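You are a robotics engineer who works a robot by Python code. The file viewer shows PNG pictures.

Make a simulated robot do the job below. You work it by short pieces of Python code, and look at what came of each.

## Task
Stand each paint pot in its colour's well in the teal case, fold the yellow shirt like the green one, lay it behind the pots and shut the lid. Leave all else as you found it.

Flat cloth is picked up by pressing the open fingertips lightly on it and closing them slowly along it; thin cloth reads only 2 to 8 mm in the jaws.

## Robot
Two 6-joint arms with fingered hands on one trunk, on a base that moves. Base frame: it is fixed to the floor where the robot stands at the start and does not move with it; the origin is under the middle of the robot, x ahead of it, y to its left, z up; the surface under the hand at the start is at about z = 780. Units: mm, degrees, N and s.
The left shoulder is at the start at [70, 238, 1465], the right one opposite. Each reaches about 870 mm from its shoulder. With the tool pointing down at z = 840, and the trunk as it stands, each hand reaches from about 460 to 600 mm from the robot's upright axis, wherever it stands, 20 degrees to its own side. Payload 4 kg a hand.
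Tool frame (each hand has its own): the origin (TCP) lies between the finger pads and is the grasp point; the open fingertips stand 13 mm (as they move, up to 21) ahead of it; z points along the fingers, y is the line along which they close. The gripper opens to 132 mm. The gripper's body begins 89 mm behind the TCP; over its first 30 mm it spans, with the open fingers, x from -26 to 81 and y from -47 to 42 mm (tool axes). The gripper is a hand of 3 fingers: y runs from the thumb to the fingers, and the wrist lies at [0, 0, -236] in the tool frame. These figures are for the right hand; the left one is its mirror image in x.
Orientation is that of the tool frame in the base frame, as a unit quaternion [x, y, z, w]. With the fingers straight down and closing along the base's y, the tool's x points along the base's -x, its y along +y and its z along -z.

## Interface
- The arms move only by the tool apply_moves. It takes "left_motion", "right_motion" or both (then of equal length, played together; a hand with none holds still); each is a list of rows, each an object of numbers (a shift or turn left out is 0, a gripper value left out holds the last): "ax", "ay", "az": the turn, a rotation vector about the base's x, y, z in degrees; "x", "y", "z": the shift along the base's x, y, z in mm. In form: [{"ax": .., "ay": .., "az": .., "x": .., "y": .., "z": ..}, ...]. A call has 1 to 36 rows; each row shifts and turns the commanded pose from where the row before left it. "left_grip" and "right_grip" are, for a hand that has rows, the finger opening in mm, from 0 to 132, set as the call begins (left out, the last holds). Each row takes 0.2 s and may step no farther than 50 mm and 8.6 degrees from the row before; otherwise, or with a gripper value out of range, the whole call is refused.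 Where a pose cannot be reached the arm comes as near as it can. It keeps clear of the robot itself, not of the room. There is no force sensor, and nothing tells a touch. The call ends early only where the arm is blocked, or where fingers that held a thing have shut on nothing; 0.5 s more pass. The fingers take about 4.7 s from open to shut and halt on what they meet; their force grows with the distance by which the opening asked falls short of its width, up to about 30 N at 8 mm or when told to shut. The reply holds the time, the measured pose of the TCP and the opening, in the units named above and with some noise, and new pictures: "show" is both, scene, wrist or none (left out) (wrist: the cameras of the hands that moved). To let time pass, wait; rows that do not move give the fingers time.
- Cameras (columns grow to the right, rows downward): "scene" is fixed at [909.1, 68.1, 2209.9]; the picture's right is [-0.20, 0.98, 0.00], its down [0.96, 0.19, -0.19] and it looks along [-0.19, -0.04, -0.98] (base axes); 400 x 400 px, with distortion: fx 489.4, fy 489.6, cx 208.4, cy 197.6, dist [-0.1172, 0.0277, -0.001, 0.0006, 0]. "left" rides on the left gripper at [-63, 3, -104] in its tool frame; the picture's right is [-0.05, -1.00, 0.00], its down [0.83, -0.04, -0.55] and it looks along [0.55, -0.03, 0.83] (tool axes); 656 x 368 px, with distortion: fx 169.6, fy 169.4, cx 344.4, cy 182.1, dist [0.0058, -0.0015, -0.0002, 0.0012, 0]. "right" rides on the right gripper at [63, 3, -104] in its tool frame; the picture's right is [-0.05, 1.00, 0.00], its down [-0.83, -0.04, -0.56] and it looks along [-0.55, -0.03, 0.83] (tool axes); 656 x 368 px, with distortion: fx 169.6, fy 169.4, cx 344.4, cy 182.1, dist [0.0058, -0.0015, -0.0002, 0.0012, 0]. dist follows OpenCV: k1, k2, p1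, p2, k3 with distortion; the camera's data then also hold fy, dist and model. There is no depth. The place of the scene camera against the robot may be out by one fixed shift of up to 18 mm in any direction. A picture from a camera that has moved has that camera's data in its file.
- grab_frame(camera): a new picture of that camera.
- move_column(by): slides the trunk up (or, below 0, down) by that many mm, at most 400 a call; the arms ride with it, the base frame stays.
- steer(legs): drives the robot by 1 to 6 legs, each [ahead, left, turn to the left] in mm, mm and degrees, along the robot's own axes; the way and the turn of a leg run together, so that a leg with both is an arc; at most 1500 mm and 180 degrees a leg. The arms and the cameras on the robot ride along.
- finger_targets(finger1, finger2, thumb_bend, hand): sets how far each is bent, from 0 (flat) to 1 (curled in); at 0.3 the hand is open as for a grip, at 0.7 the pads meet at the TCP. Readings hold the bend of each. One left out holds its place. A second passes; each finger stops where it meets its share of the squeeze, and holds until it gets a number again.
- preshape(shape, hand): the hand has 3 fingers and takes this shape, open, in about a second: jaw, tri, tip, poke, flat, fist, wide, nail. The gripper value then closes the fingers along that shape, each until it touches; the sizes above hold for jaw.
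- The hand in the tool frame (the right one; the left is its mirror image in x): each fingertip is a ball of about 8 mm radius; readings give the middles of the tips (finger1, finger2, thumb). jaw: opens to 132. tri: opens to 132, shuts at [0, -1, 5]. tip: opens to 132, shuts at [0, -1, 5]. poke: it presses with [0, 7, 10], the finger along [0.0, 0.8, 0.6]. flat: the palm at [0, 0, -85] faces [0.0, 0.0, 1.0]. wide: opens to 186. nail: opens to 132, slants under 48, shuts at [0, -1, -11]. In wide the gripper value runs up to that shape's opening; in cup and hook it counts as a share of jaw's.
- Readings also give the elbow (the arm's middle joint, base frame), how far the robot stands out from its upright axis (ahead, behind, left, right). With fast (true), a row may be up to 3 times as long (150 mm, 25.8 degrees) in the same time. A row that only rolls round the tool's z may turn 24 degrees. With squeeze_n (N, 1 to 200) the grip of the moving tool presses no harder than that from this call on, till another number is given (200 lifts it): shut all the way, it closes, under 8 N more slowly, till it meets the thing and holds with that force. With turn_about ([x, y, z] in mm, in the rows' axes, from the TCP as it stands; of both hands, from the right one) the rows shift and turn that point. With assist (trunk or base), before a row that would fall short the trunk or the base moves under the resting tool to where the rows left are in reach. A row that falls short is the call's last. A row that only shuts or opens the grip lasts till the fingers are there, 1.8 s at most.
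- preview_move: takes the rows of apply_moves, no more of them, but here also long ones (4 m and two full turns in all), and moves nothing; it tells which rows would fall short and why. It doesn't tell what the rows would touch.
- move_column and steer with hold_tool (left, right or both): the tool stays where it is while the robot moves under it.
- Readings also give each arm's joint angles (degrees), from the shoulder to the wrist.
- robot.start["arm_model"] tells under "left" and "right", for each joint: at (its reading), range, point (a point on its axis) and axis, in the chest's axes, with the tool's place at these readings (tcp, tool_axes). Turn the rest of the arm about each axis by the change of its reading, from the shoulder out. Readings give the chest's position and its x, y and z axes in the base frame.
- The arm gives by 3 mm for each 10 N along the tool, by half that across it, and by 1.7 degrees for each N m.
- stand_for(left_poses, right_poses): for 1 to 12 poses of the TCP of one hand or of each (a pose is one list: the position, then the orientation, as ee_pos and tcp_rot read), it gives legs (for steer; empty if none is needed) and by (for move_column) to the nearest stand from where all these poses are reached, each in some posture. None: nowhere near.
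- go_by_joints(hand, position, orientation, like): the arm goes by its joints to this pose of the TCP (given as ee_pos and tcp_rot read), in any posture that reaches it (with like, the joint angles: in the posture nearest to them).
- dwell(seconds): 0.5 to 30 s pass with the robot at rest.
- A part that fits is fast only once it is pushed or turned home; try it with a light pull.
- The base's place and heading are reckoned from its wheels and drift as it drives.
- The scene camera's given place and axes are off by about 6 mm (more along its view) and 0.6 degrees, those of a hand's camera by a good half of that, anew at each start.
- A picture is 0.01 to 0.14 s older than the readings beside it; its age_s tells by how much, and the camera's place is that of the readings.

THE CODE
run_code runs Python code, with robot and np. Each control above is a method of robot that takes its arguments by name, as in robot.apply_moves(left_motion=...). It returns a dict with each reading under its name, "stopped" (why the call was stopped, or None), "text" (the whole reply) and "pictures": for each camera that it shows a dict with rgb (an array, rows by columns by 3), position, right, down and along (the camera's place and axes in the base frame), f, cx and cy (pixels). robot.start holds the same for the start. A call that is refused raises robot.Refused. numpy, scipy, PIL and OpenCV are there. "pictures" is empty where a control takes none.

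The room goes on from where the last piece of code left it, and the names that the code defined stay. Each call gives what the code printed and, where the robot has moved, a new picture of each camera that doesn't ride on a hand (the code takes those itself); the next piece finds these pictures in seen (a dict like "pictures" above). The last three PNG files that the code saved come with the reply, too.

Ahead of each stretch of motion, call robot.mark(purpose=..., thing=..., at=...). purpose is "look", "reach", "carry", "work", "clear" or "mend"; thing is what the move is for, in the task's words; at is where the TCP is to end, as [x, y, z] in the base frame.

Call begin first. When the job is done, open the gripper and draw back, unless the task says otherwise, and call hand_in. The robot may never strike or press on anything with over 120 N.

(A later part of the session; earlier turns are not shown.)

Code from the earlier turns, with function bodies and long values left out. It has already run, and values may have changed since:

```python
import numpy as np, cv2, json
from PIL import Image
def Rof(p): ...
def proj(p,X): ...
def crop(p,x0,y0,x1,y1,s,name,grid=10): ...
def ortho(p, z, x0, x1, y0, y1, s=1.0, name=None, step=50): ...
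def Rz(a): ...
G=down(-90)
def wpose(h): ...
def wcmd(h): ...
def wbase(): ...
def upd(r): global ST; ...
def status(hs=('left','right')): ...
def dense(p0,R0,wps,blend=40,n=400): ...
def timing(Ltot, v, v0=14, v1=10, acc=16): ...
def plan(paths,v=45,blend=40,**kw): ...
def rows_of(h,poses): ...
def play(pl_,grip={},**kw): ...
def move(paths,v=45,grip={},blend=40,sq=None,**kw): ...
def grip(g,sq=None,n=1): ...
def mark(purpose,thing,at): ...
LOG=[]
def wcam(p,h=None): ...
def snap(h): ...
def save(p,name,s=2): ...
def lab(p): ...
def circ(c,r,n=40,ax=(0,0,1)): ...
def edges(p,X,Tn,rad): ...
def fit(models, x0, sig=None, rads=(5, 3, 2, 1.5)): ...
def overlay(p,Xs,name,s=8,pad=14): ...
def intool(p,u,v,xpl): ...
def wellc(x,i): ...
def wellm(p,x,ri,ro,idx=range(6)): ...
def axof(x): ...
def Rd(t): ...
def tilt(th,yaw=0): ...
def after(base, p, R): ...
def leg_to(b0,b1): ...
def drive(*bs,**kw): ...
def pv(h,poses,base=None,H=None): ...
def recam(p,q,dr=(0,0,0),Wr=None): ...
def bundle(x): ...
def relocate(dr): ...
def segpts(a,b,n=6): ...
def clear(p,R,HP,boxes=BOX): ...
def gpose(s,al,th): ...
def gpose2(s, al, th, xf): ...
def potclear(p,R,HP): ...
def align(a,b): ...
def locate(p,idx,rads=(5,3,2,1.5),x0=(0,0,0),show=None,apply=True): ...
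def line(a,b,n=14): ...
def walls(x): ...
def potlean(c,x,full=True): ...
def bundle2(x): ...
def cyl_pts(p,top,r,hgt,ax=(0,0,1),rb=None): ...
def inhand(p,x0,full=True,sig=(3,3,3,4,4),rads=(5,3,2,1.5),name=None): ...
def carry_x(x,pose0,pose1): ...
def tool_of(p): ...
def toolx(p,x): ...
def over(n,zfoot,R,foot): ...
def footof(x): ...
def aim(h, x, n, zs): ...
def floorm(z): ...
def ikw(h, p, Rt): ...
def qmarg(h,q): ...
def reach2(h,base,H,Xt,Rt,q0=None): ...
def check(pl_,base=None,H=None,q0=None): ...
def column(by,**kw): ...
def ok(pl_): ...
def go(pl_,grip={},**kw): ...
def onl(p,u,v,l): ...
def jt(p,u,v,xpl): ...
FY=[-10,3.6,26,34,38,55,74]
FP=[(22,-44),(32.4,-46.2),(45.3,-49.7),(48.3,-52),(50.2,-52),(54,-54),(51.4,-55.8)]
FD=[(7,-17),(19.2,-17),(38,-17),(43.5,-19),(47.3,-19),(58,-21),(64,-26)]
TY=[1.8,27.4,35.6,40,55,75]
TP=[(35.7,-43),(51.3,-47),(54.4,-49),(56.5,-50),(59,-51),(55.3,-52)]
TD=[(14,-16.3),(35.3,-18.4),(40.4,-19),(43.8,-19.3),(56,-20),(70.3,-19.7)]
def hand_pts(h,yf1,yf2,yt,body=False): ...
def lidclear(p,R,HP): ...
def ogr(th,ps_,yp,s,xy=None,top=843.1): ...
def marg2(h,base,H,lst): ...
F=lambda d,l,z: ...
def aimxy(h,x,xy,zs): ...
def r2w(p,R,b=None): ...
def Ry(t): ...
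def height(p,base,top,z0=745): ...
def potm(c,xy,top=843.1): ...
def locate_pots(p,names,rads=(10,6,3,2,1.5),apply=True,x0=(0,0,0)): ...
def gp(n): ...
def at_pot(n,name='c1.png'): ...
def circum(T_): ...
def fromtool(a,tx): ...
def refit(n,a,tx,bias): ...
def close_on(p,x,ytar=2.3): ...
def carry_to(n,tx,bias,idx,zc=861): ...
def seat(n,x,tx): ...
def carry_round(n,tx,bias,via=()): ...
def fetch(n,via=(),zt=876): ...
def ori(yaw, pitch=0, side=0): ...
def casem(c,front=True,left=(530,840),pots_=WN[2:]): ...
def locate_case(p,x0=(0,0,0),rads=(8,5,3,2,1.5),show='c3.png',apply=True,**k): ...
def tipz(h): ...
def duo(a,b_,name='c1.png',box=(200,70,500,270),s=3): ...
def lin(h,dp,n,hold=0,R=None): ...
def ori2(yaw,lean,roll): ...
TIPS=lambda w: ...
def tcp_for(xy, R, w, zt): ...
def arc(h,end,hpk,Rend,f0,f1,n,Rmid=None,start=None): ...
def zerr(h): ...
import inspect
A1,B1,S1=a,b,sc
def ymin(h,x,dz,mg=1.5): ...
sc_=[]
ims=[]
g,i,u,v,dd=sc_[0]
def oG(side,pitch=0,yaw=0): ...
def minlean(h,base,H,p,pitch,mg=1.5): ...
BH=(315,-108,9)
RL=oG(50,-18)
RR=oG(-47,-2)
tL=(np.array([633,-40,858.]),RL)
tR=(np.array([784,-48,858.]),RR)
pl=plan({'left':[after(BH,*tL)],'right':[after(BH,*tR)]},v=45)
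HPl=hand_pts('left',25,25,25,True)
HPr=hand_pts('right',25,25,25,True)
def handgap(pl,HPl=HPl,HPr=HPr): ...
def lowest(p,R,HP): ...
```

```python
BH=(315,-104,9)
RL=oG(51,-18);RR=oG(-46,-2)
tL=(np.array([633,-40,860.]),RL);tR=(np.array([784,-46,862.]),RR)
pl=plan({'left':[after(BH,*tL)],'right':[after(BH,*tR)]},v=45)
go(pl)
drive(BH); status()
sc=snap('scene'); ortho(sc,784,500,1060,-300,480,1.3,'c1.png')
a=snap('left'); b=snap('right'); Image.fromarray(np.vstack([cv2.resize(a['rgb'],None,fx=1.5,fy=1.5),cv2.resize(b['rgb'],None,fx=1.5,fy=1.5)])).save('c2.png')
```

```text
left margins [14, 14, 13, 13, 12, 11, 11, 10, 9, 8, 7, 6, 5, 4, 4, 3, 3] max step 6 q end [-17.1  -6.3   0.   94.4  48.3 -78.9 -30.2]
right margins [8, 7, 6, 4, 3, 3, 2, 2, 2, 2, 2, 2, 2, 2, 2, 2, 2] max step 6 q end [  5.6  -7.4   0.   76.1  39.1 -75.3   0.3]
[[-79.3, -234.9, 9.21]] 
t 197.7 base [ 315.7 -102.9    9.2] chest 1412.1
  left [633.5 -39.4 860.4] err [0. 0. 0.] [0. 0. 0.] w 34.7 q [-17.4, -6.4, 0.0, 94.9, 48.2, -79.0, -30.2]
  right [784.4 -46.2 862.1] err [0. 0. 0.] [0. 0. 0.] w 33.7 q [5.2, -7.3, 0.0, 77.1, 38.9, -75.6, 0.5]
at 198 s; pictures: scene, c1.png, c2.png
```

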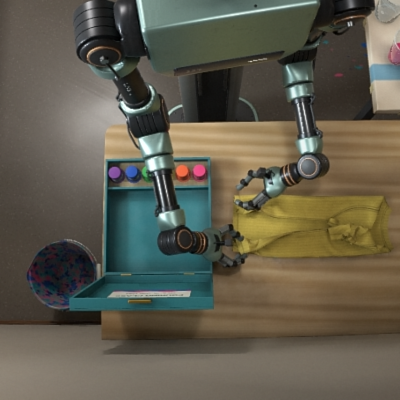

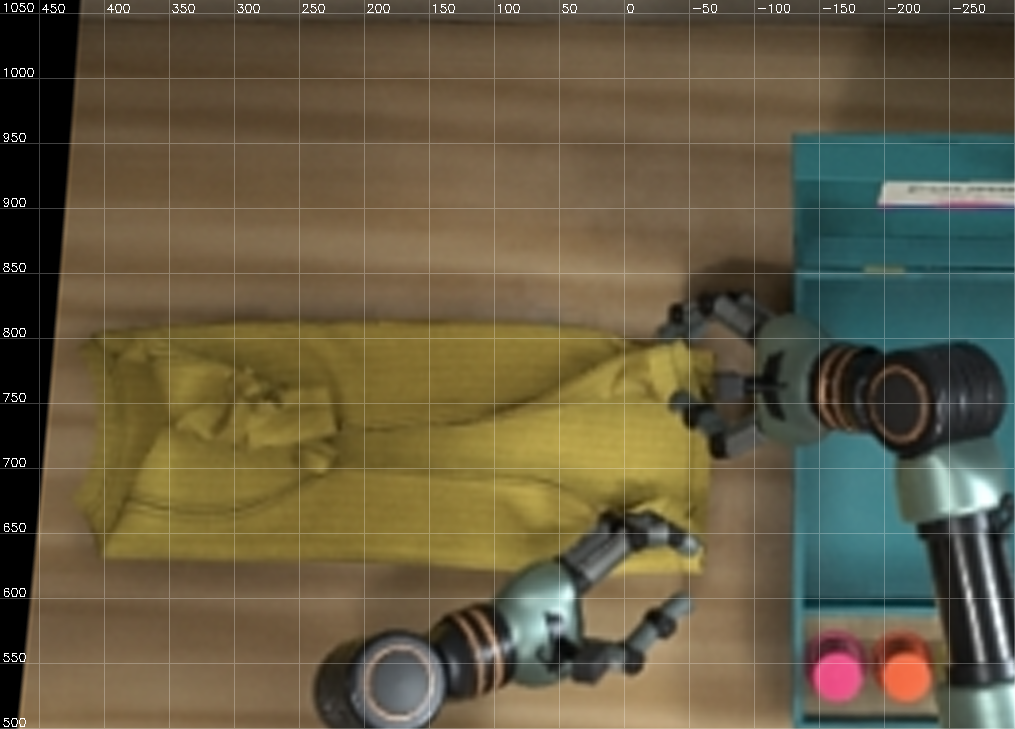

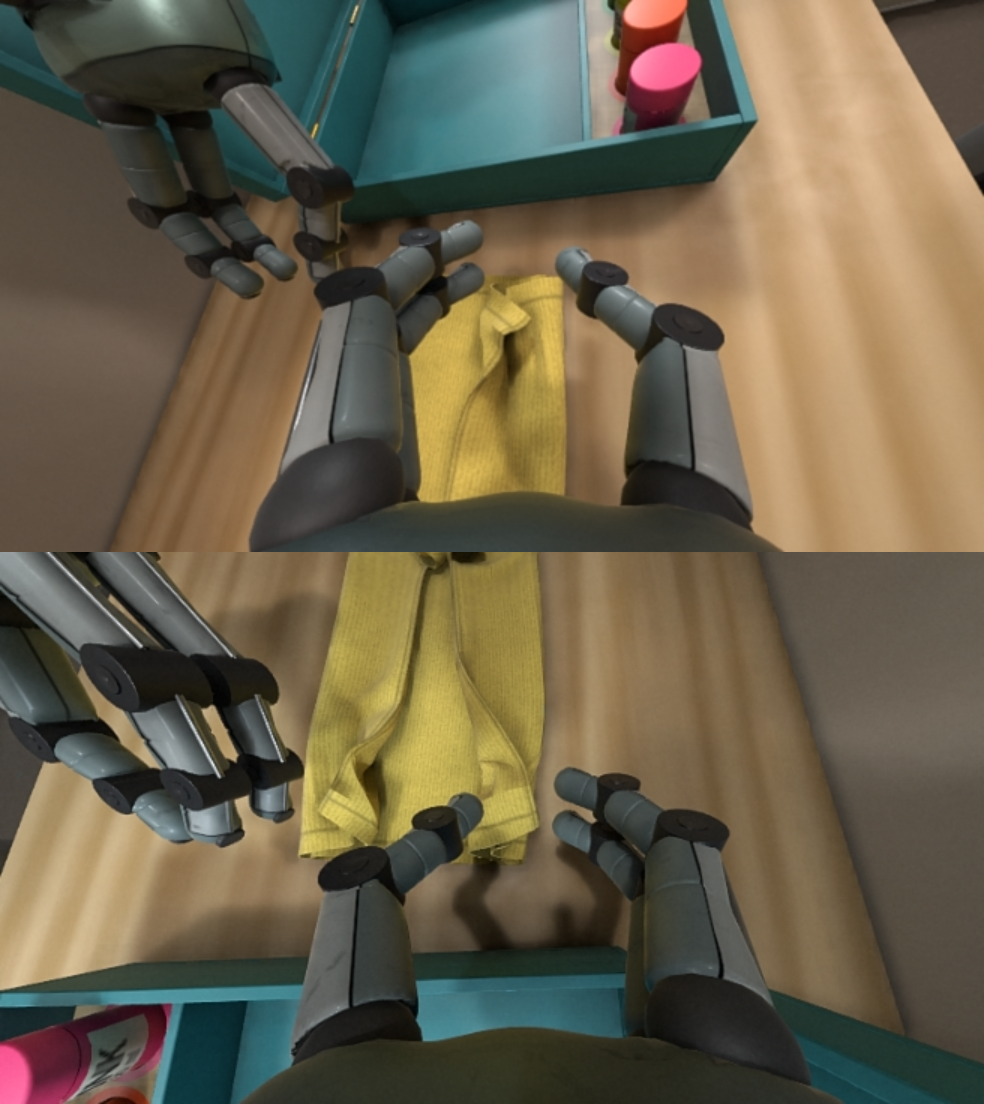

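```python
ca=locate_case(a,apply=False,show='c3.png'); cb=locate_case(b,apply=False,show=None)
ortho(a,790,580,860,-150,130,3.5,'c1.png',step=20); ortho(b,790,580,860,-150,130,3.5,'c2.png',step=20)
```

```text
drift [3.29, -3.24, -0.02] 0.201
drift [9.01, -4.12, 0.12] 0.183
at 198 s; pictures: c3.png, c1.png, c2.png
```

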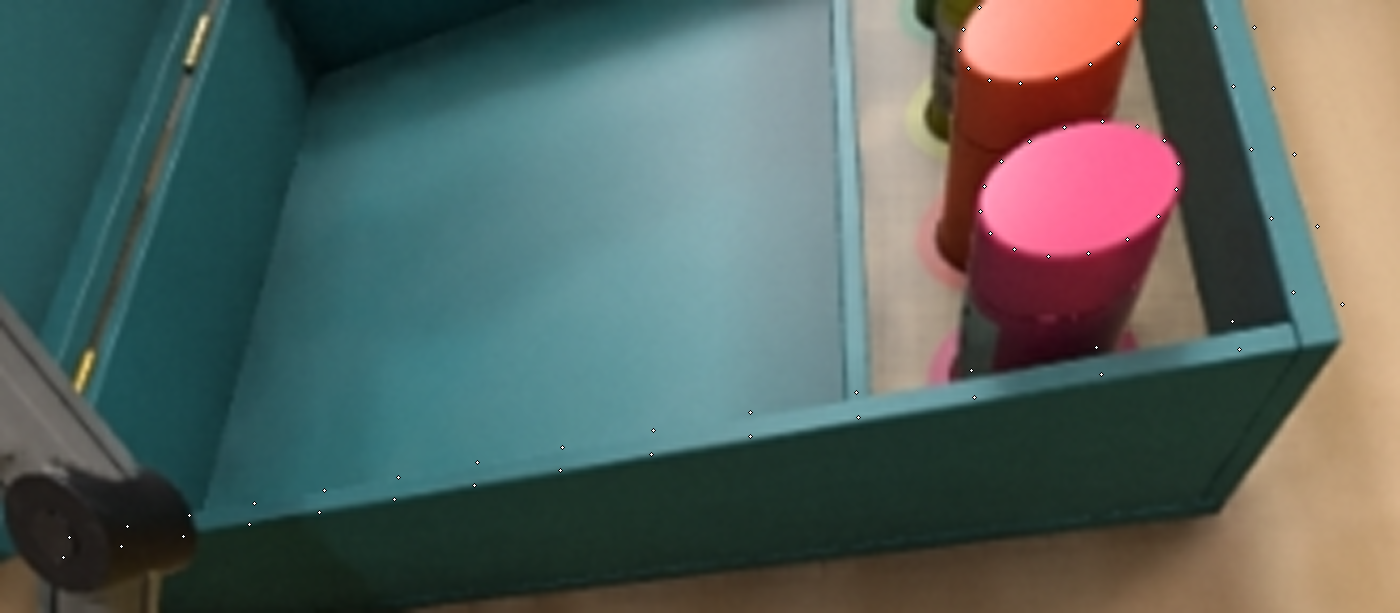

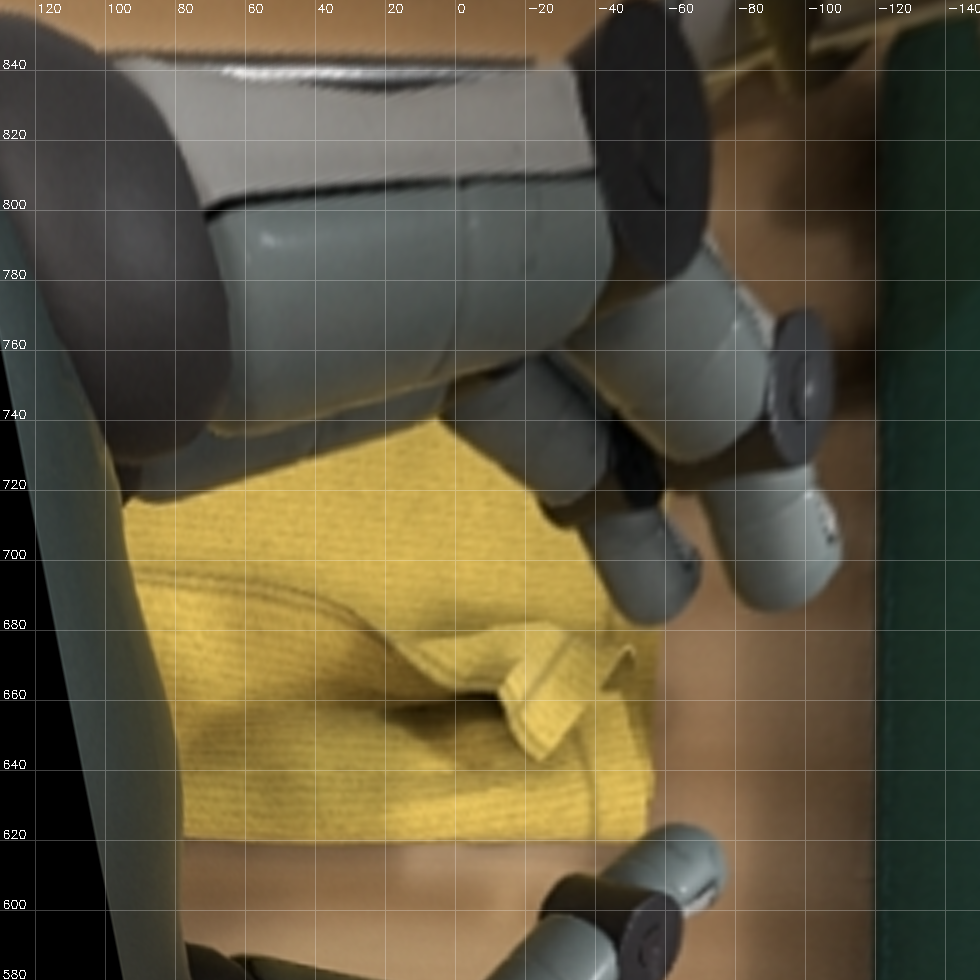

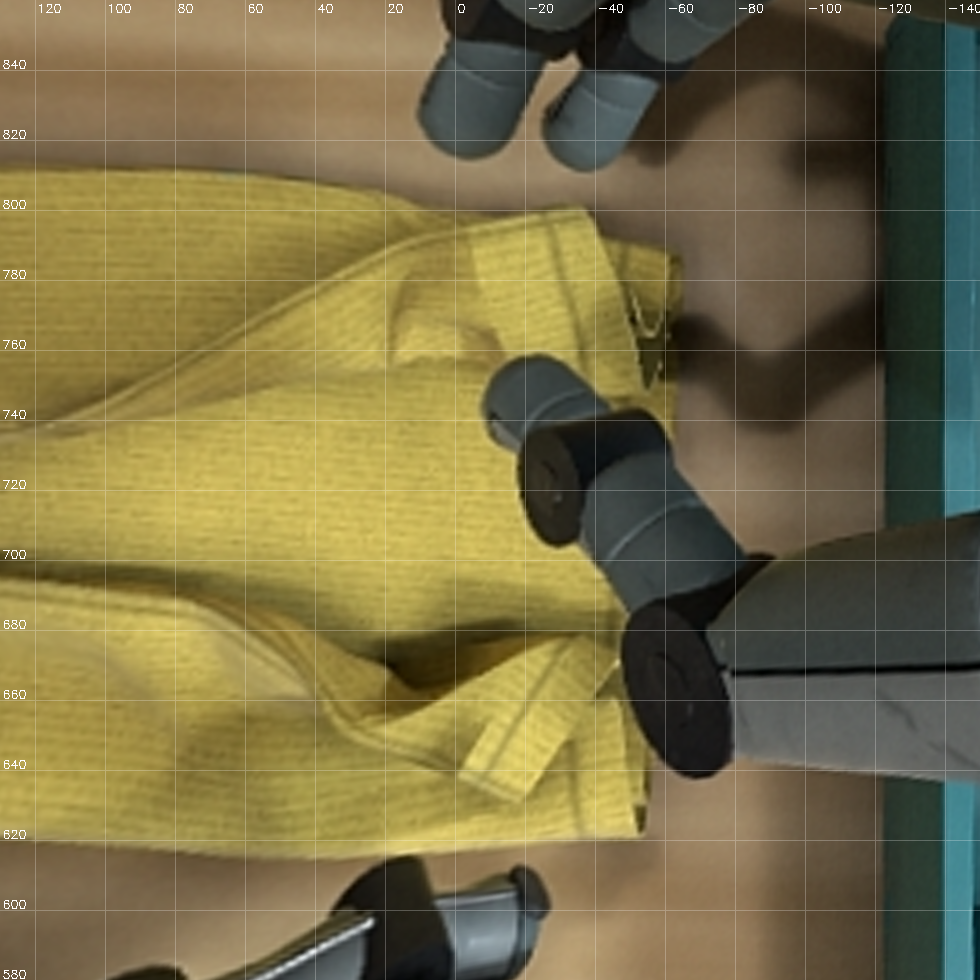

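```python
def place(R,w,i,X): return np.array(X,float)-TIPS(w)[i]@R.T
RL=oG(49,-18);RR=oG(-44.5,0)
pL=place(RL,34,2,(610,-39,790.0));pR=place(RR,28,1,(802,-51,790.0))
for h,p,R,w in (('left',pL,RL,34),('right',pR,RR,28)):
    print(h,p.round(1),(p+TIPS(w)@R.T).round(1).tolist(),(p+TIPS(0)@R.T).round(1).tolist(),reach2(h,wbase(),1412,p,R)[1])
print(clear(pR+[0,-3.5,0],RR,HPr),lidclear(pR,RR,HPr),lidclear(pL,RL,HPl))
pl=plan({'left':[(pL+[-3,0,22],RL),(pL+[0,0,3],RL)],'right':[(pR+[3,1,22],RR),(pR+[0,0,3],RR)]},v=18,blend=8,v1=5)
print(len(pl['left']),handgap(pl))
go(pl,grip={'right':28}); status(); print(tipz('left').round(1),tipz('right').round(1))
a=snap('left'); b=snap('right'); duo(a,b,'c1.png',box=(230,90,450,240),s=4)
```

```text
left [633.3 -36.1 800.3] [[660.6, -32.2, 796.0], [655.0, -47.9, 813.2], [610.0, -39.0, 790.0]] [[644.5, -32.2, 790.7], [638.9, -47.9, 807.9], [626.2, -39.0, 795.3]] 3.4418045249792817
right [780.3 -46.2 802.2] [[802.0, -33.9, 806.8], [802.0, -51.0, 790.0], [758.0, -43.4, 799.4]] [[788.0, -33.9, 806.8], [788.0, -51.0, 790.0], [772.0, -43.4, 799.4]] 2.590019994704817
9.960241885545477 (np.float64(31.8), np.float64(201.5), np.float64(1.4)) (np.float64(205.7), np.float64(357.9), np.float64(0.6))
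5 [64, 66, 66, 63, 62]
left margins [3, 3, 3, 3, 3] max step 3 q end [-13.8  -5.6   0.   81.8  49.  -71.5 -36.9]
right margins [2, 2, 2, 2, 3] max step 4 q end [  9.5  -6.5   0.   61.3  40.8 -68.1  -5. ]
t 199.2 base [ 315.7 -102.9    9.2] chest 1412.1
  left [633.1 -34.8 803.2] err [-0.1  1.3 -0.1] [-0.2  0.1 -0.2] w 34.7 q [-14.0, -5.3, 0.0, 82.1, 49.6, -71.7, -37.0]
  right [780.1 -44.9 805.3] err [-0.2  1.3  0.1] [ 0.2 -0.1  0.1] w 26.8 q [9.1, -6.6, 0.0, 62.2, 40.7, -68.3, -5.1]
[[655.2 -46.6 815.9]
 [660.6 -30.4 799.2]
 [608.3 -37.3 792.4]] [[801.4 -32.9 809.7]
 [801.7 -49.  792.3]
 [757.  -42.6 802.9]]
at 199 s; pictures: scene, c1.png
```

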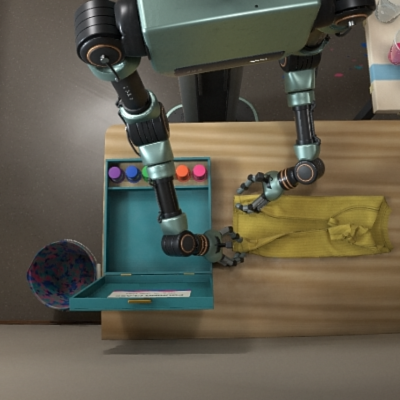

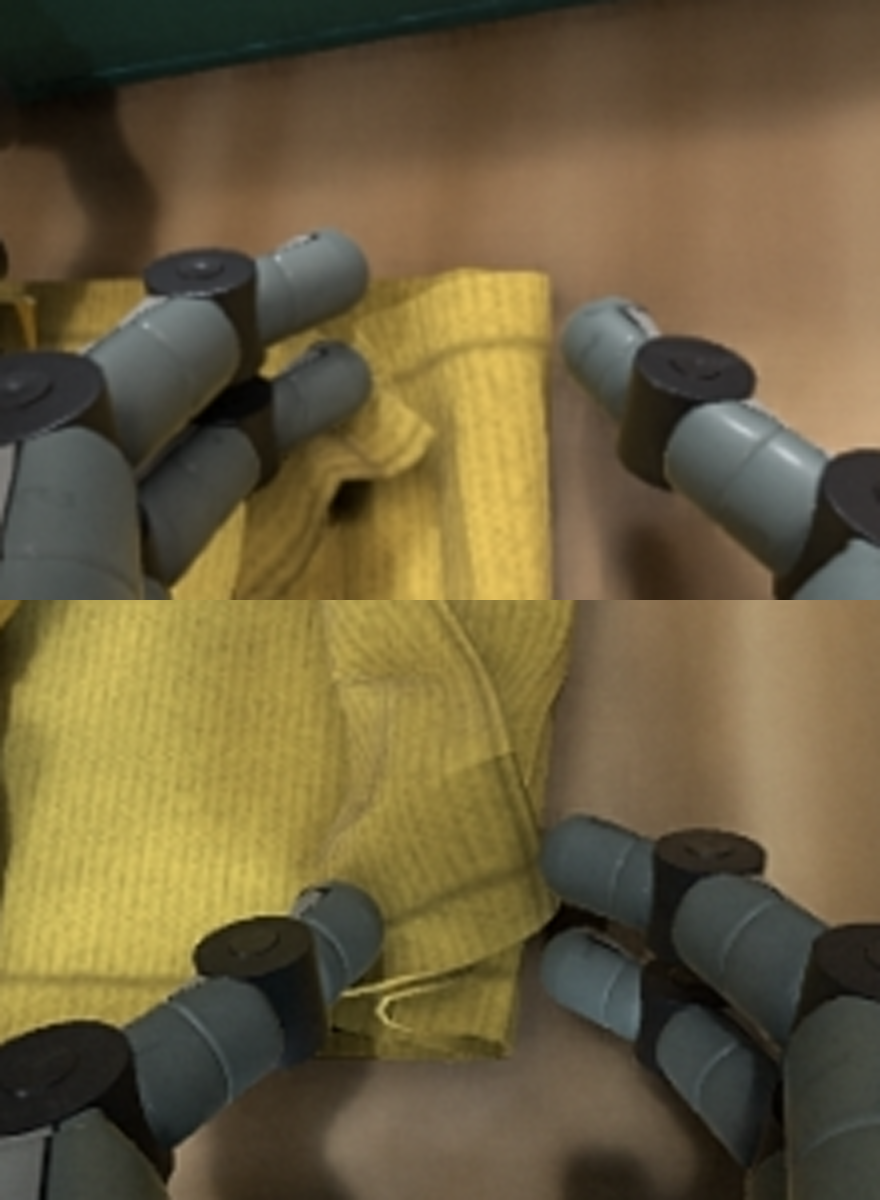

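```python
play({'left':lin('left',(1,-1.5,-2.8),1),'right':lin('right',(0,-1,-3),1)})
print(tipz('left').round(1),tipz('right').round(1),zerr('left'),zerr('right'))
pl={'left':lin('left',(-5,0,-0.3),7,hold=3,R=oG(49,-25)),'right':lin('right',(0,0,0),7,hold=3)}
go(pl,grip={'left':0,'right':0}); status(); print(tipz('left').round(1),tipz('right').round(1))
a=snap('left'); b=snap('right'); duo(a,b,'c1.png',box=(230,90,450,240),s=4)
```

```text
[[655.7 -47.8 813.8]
 [661.1 -31.6 797.1]
 [609.6 -38.9 790.9]] [[801.7 -33.7 806.3]
 [801.9 -49.8 789.1]
 [757.2 -43.3 799.6]] 0.7484681053913391 -0.191138552114694
left margins [3, 3, 3, 3, 4, 4, 4, 4, 4, 4] max step 1 q end [-16.5  -5.3   0.   81.9  53.4 -66.7 -45.7]
right margins [3, 3, 3, 3, 3, 3, 3, 3, 3, 3] max step 0 q end [  9.7  -6.3   0.   60.4  41.2 -67.6  -5.5]
t 202.3 base [ 315.7 -102.9    9.2] chest 1412.2
  left [629.5 -36.7 801. ] err [0.2 0.8 0.8] [-0.  -0.1 -0.1] w 0.0 q [-16.9, -5.2, 0.0, 82.7, 53.5, -66.8, -45.8]
  right [780.4 -46.  802.3] err [0.1 1.2 0.1] [ 0.2 -0.1  0.1] w 0.0 q [9.5, -6.4, 0.0, 61.1, 41.1, -67.8, -5.6]
[[625.4 -49.  805.7]
 [642.9 -34.  793.1]
 [628.7 -39.5 797.8]] [[785.1 -32.8 807. ]
 [785.9 -50.2 789.5]
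 [772.6 -42.1 798.5]]
at 203 s; pictures: scene, c1.png
```

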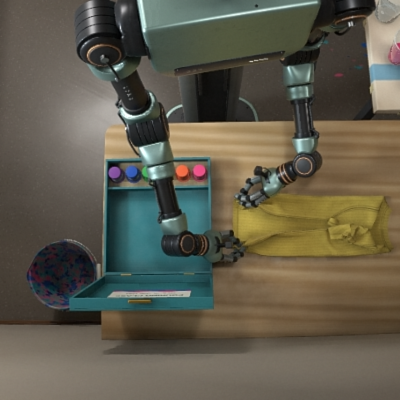

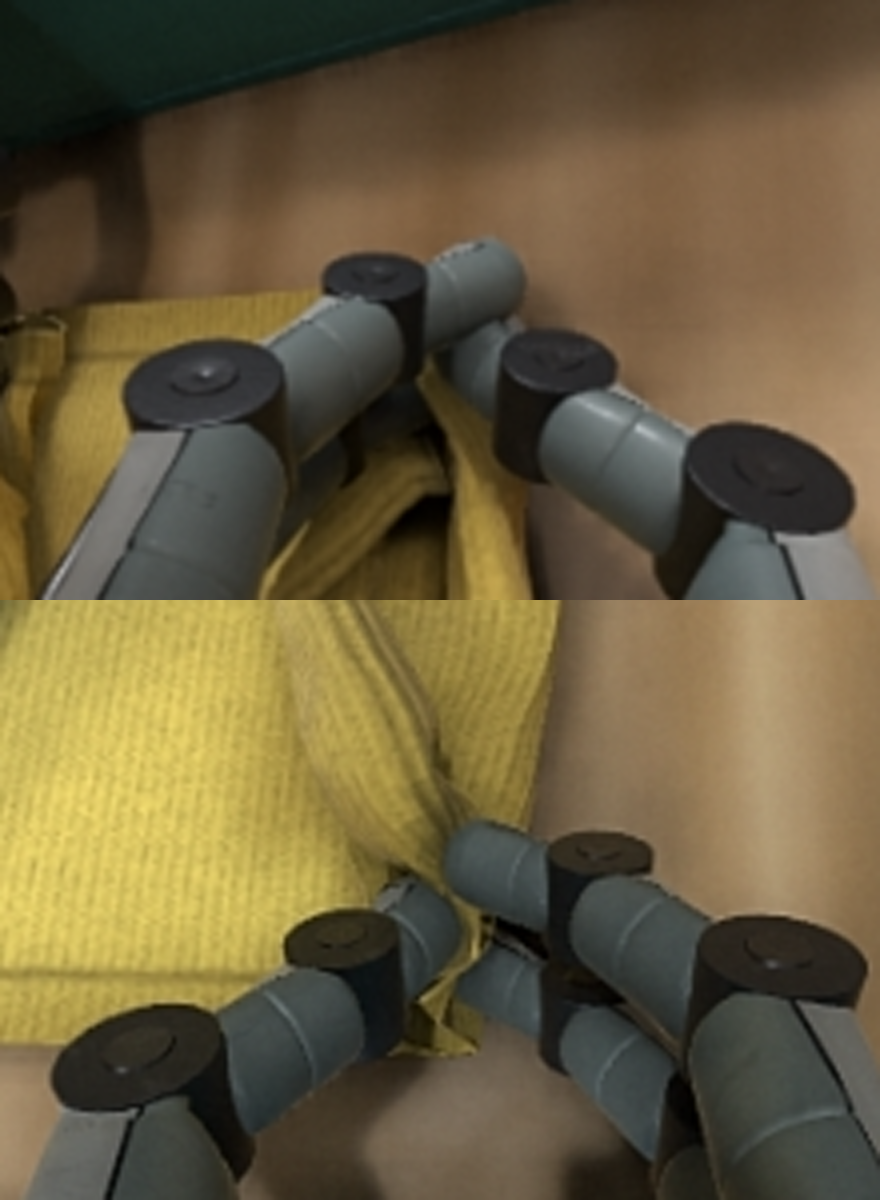

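```python
mark('work','yellow shirt',(790,230,828))
pl=plan({'left':[((629,-40,838),oG(53,-20))],'right':[((783,-47,838),oG(-44,0))]},v=12,v0=6,v1=8)
go(pl); status(); print(tipz('left').round(1),tipz('right').round(1))
a=snap('left'); b=snap('right'); duo(a,b,'c1.png',box=(150,40,500,270),s=2.7)
```

```text
left margins [4, 4, 4, 4, 4] max step 2 q end [-16.2  -5.    0.   88.   52.9 -75.5 -36.7]
right margins [3, 2, 2, 2, 2] max step 2 q end [  7.4  -7.1   0.   70.6  38.  -73.6   0. ]
t 205.3 base [ 315.7 -102.9    9.2] chest 1412.1
  left [629.1 -39.4 838.1] err [0.1 0.6 0.1] [-0.3  0.1  0.1] w 0.0 q [-16.5, -4.8, 0.0, 88.4, 53.4, -75.5, -36.6]
  right [783.2 -46.1 837.4] err [ 0.2  0.9 -0.6] [ 0.1 -0.   0.1] w 0.0 q [7.2, -7.3, 0.0, 71.0, 37.9, -73.7, -0.1]
[[624.8 -49.7 842.6]
 [641.8 -37.6 828.8]
 [627.9 -42.4 835.2]] [[787.9 -32.9 842. ]
 [788.6 -50.5 824.7]
 [775.4 -42.3 833.6]]
at 205 s; pictures: scene, c1.png
```

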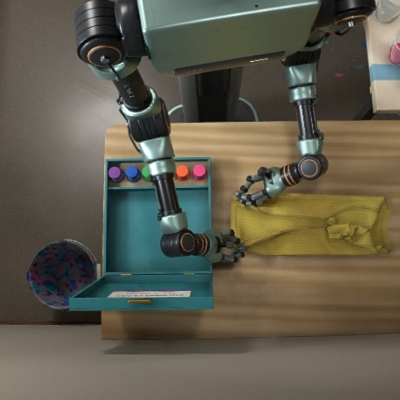

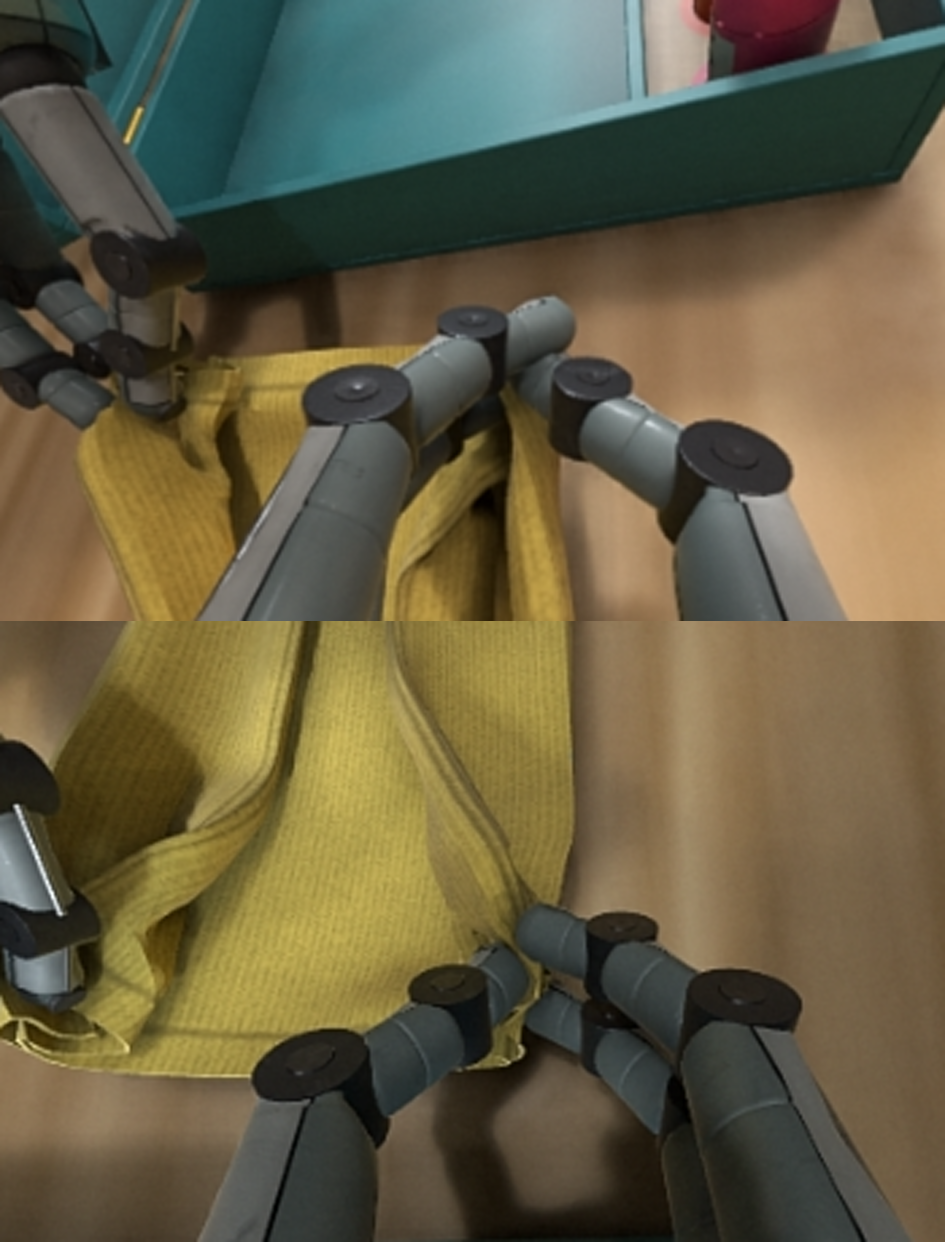

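```python
pl=plan({'left':[((630,-58,895),oG(64,-12)),((632,-80,960),oG(75,-5))],'right':[((785,-64,895),oG(-43,0)),((787,-86,960),oG(-42,0))]},v=22,blend=30,v0=10)
print(handgap(pl),lidclear(*pl['right'][-1],HPr))
go(pl); status()
sc=snap('scene'); ortho(sc,784,500,1060,-300,480,1.3,'c1.png')
a=snap('left'); b=snap('right'); Image.fromarray(np.vstack([cv2.resize(a['rgb'],None,fx=1.5,fy=1.5),cv2.resize(b['rgb'],None,fx=1.5,fy=1.5)])).save('c2.png')
```

```text
[68, 68, 68, 68, 68, 68, 67, 67, 66] (np.float64(37.5), np.float64(194.8), np.float64(159.5))
left margins [4, 4, 4, 4, 4, 4, 3, 3, 2] max step 3 q end [-11.1  -6.8   0.   93.   67.3 -95.8 -15.1]
right margins [2, 2, 2, 3, 3, 3, 4, 4, 5] max step 4 q end [  4.9  -4.3   0.   97.3  37.2 -93.5  14.7]
t 207.7 base [ 315.7 -102.9    9.2] chest 1412.1
  left [632.1 -79.2 960.9] err [0.1 0.8 0.9] [-0.3  0.1 -0.1] w 0.0 q [-11.4, -6.6, 0.0, 93.5, 67.6, -96.0, -14.9]
  right [787.1 -84.6 959.7] err [ 0.1  1.4 -0.3] [-0.1  0.1 -0.1] w 0.0 q [4.8, -4.6, 0.0, 97.9, 36.7, -93.9, 14.8]
at 208 s; pictures: scene, c1.png, c2.png
```

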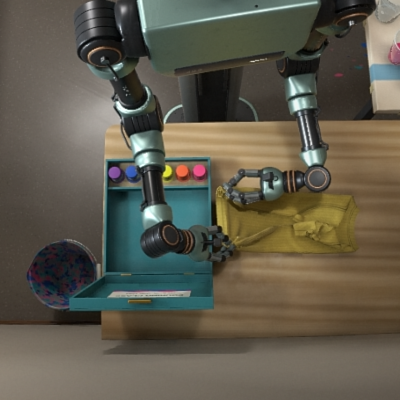

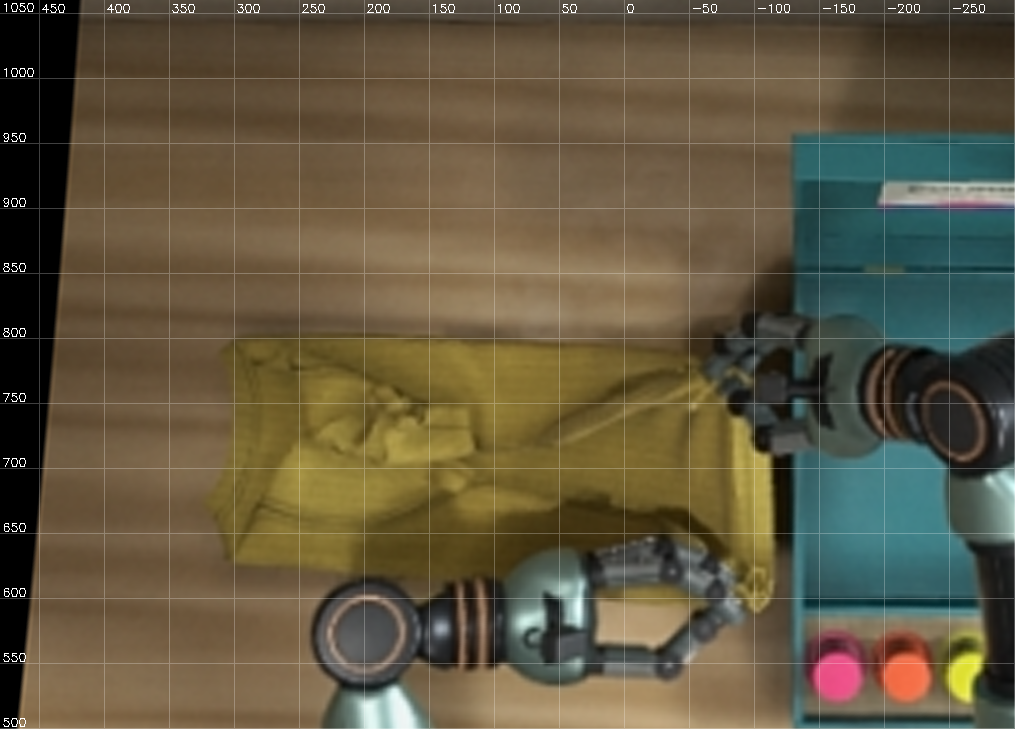

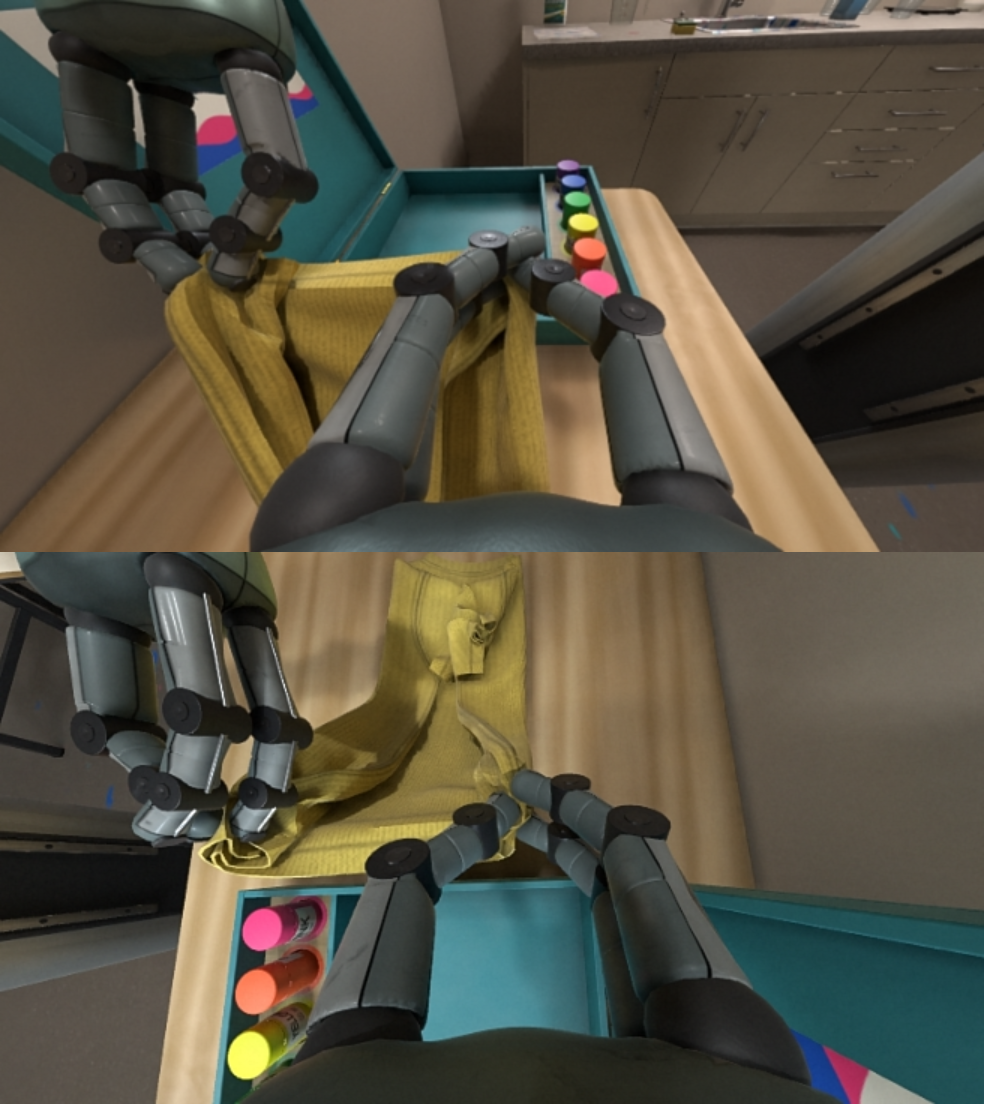

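```python
crop(sc,130,60,400,135,5,'c1.png')
ortho(b,788,560,860,-60,380,2.3,'c2.png',step=20)
crop(b,0,0,200,260,4,'c3.png',grid=20)
print([k for k in robot.start.keys()]); print(robot.start['text'][:1800])
```

```text
['stopped', 'text', 'time', 'left_ee_pos', 'left_tcp_rot', 'left_width', 'left_shape', 'left_bend', 'left_fingertips', 'left_joint angles', 'left_elbow', 'right_ee_pos', 'right_tcp_rot', 'right_width', 'right_shape', 'right_bend', 'right_fingertips', 'right_joint angles', 'right_elbow', 'trunk travel left (down, up)', 'robot x, y, heading', 'stands out', 'chest position', 'chest axes', 'pictures', 'arm_model']
time: 0.0
left_ee_pos: [588.1, 198.1, 1099.4]
left_tcp_rot: [0.004, 1.0, 0.001, -0.001]
left_width: 131.9
left_shape: jaw
left_bend: [0.3, 0.3, 0.3]
left_fingertips: [[-11.8, 74.2, 5.5], [13.0, 73.8, 5.7], [-0.1, -75.2, 3.5]]
left_joint angles: [37.3, -5.6, 0.0, 78.0, -5.0, -115.3, 90.7]
left_elbow: [287.0, 207.0, 1230.0]
right_ee_pos: [446.6, -194.9, 986.3]
right_tcp_rot: [0.0, 1.0, 0.0, -0.001]
right_width: 131.9
right_shape: jaw
right_bend: [0.3, 0.3, 0.3]
right_fingertips: [[11.7, 73.8, 5.3], [-12.2, 73.6, 4.7], [0.2, -74.8, 3.9]]
right_joint angles: [6.4, -8.7, 0.0, 102.0, -9.1, -108.1, -91.9]
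right_elbow: [135.0, -189.0, 1154.0]
trunk travel left (down, up): [-911.0, 29.0]
robot x, y, heading: [0.2, -0.8, 0.1]
stands out: [680.0, 240.0, 300.0, 300.0]
chest position: [3.9, 0.1, 1464.9]
chest axes: [[1.0, 0.0, -0.0027], [0.0, 1.0, -0.0001], [0.0027, 0.0001, 1.0]]
at 208 s; pictures: c1.png, c2.png, c3.png
```

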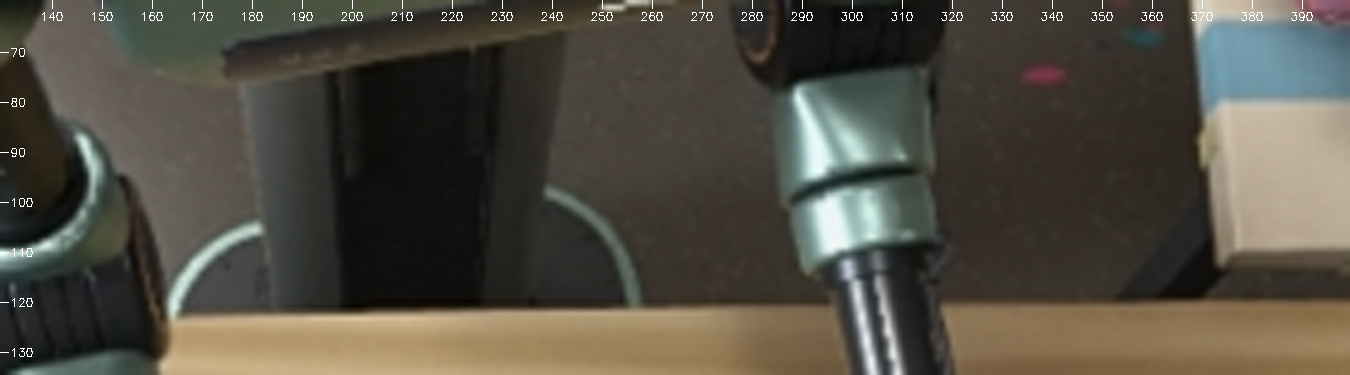

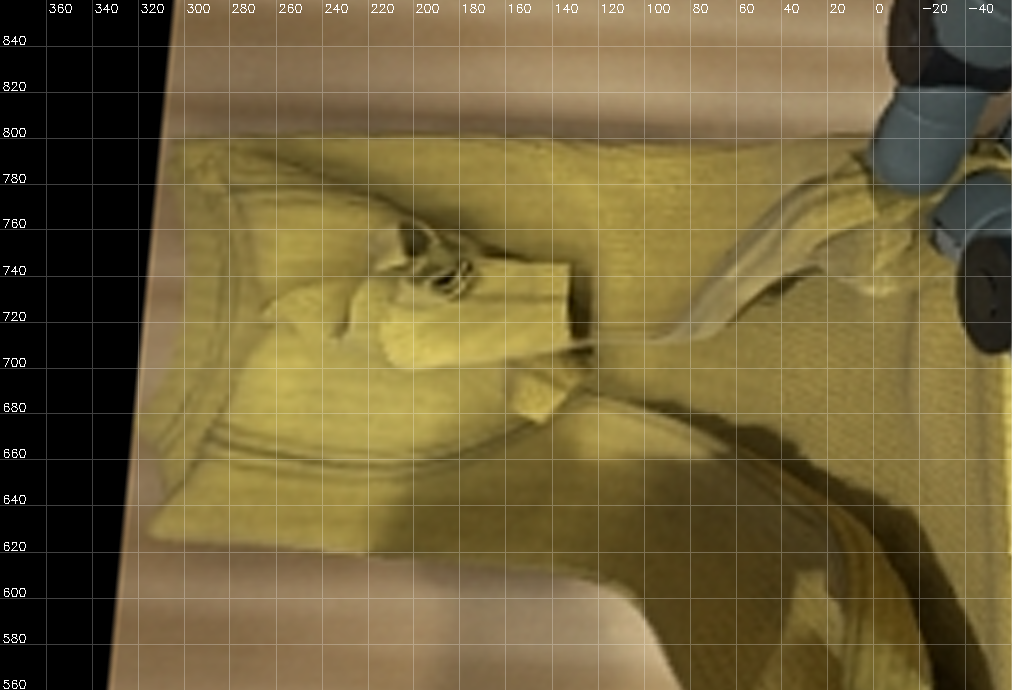

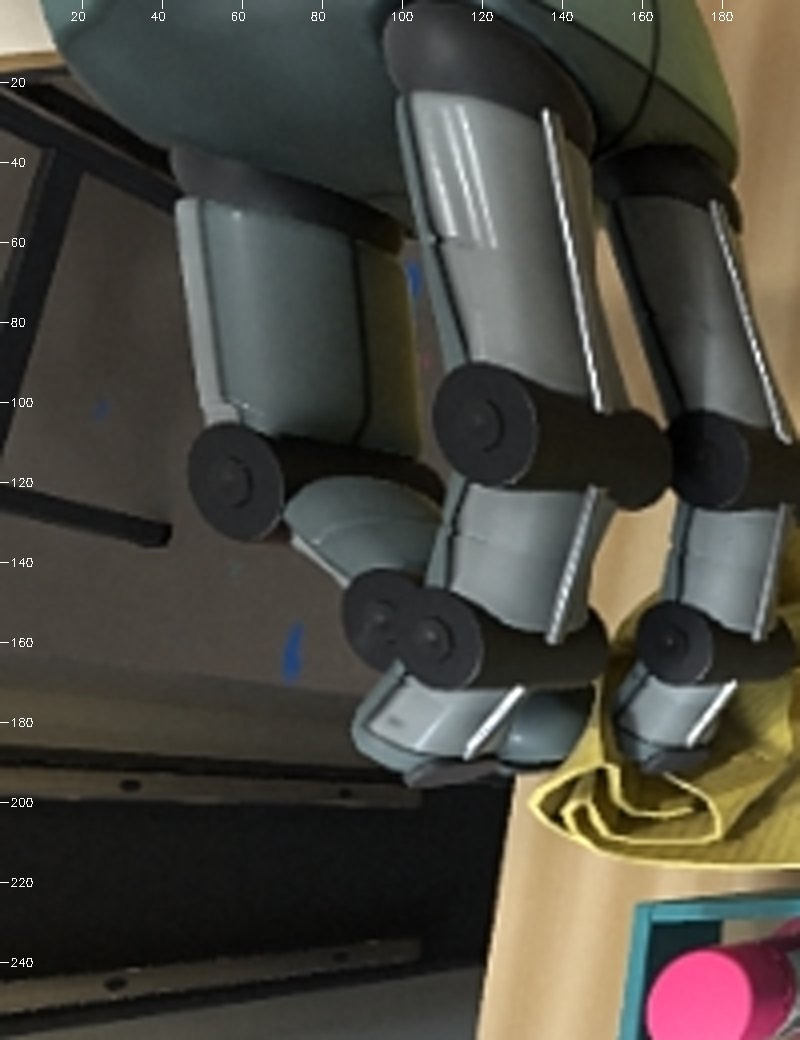

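```python
LEGS=[(420,-395,28),(245,460,18),(430,715,28)]
def baseclear(bs):
    o=[]
    for d,l,r in LEGS:
        x,y,_=Rz(bs[2]).T@np.array([d-bs[0],l-bs[1],0]);o.append(np.hypot(max(abs(x)-132,0),max(abs(y)-132,0))-90-r)
    col=386-(bs[0]-59*np.cos(np.radians(bs[2]))+80*abs(np.sin(np.radians(bs[2]))))
    return np.round([o[0],o[1],col]).astype(int).tolist()
def pinchN(lf,psiL,lamL,psiR,lamR,dn=612,df=797):
    RLn=oG(lamL,4,-90+psiL);RRn=ori2(psiR,-lamR,-23)
    return (np.array([df-14,lf+14,800.]),RLn),(np.array([dn+26,lf+16,802.]),RRn)
for lf in (78,50,22):
  for prm in ((45,46,20,40),(35,44,10,35),(30,40,0,30)):
    tl,tr=pinchN(lf,*prm);best=(-99,)
    for db in (350,376,392):
        for hd in range(-12,-32,-3):
            for lb in range(100,201,10):
                bs=(db,lb,hd)
                if min(baseclear(bs)[:2])<22 or baseclear(bs)[2]<14: continue
                # quick screen
                wl=Rz(hd).T@(tl[0]-236*tl[1][:,2]-[db,lb,0]);wr=Rz(hd).T@(tr[0]-236*tr[1][:,2]-[db,lb,0])
                if wl[1]<150 or wr[1]>-170 or wr[0]<215: continue
                for H in (1412,1360):
                    m=min(reach2('left',bs,H,*tl)[1],reach2('right',bs,H,*tr)[1])
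                    if m>best[0]: best=(round(m,1),bs,H,wl[:2].round(),wr[:2].round())
    print(lf,prm,best)
```

```text
78 (45, 46, 20, 40) (-99,)
78 (35, 44, 10, 35) (-99,)
78 (30, 40, 0, 30) (-99,)
50 (45, 46, 20, 40) (np.float64(0.6), (392, 180, -18), 1412, array([495., 157.]), array([ 216., -191.]))
50 (35, 44, 10, 35) (-99,)
50 (30, 40, 0, 30) (-99,)
22 (45, 46, 20, 40) (np.float64(1.7), (392, 170, -21), 1412, array([493., 165.]), array([ 232., -196.]))
22 (35, 44, 10, 35) (np.float64(-2.5), (392, 180, -24), 1412, array([510., 162.]), array([ 231., -176.]))
22 (30, 40, 0, 30) (-99,)
at 208 s; pictures: none, as the robot has not moved
```

```python
b0=wbase();B2=(b0[0]+4,b0[1]+224,b0[2]);print(baseclear(B2))
drive(B2); status()
sc=snap('scene'); ortho(sc,784,500,1060,-300,480,1.3,'c1.png')
a=snap('left'); b=snap('right'); Image.fromarray(np.vstack([cv2.resize(a['rgb'],None,fx=1.5,fy=1.5),cv2.resize(b['rgb'],None,fx=1.5,fy=1.5)])).save('c2.png')
```

```text
[276, 106, 112]
[[39.7, 220.5, 0.0]] 
t 210.3 base [318.9 116.7   8.9] chest 1412.1
  left [634.6 141.  960.2] err [0. 0. 0.] [0. 0. 0.] w 0.0 q [-11.3, -6.6, 0.0, 93.4, 67.6, -95.9, -15.1]
  right [789.6 135.5 959.8] err [0. 0. 0.] [0. 0. 0.] w 0.0 q [4.8, -4.6, 0.0, 97.9, 36.8, -93.9, 14.8]
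at 211 s; pictures: scene, c1.png, c2.png
```

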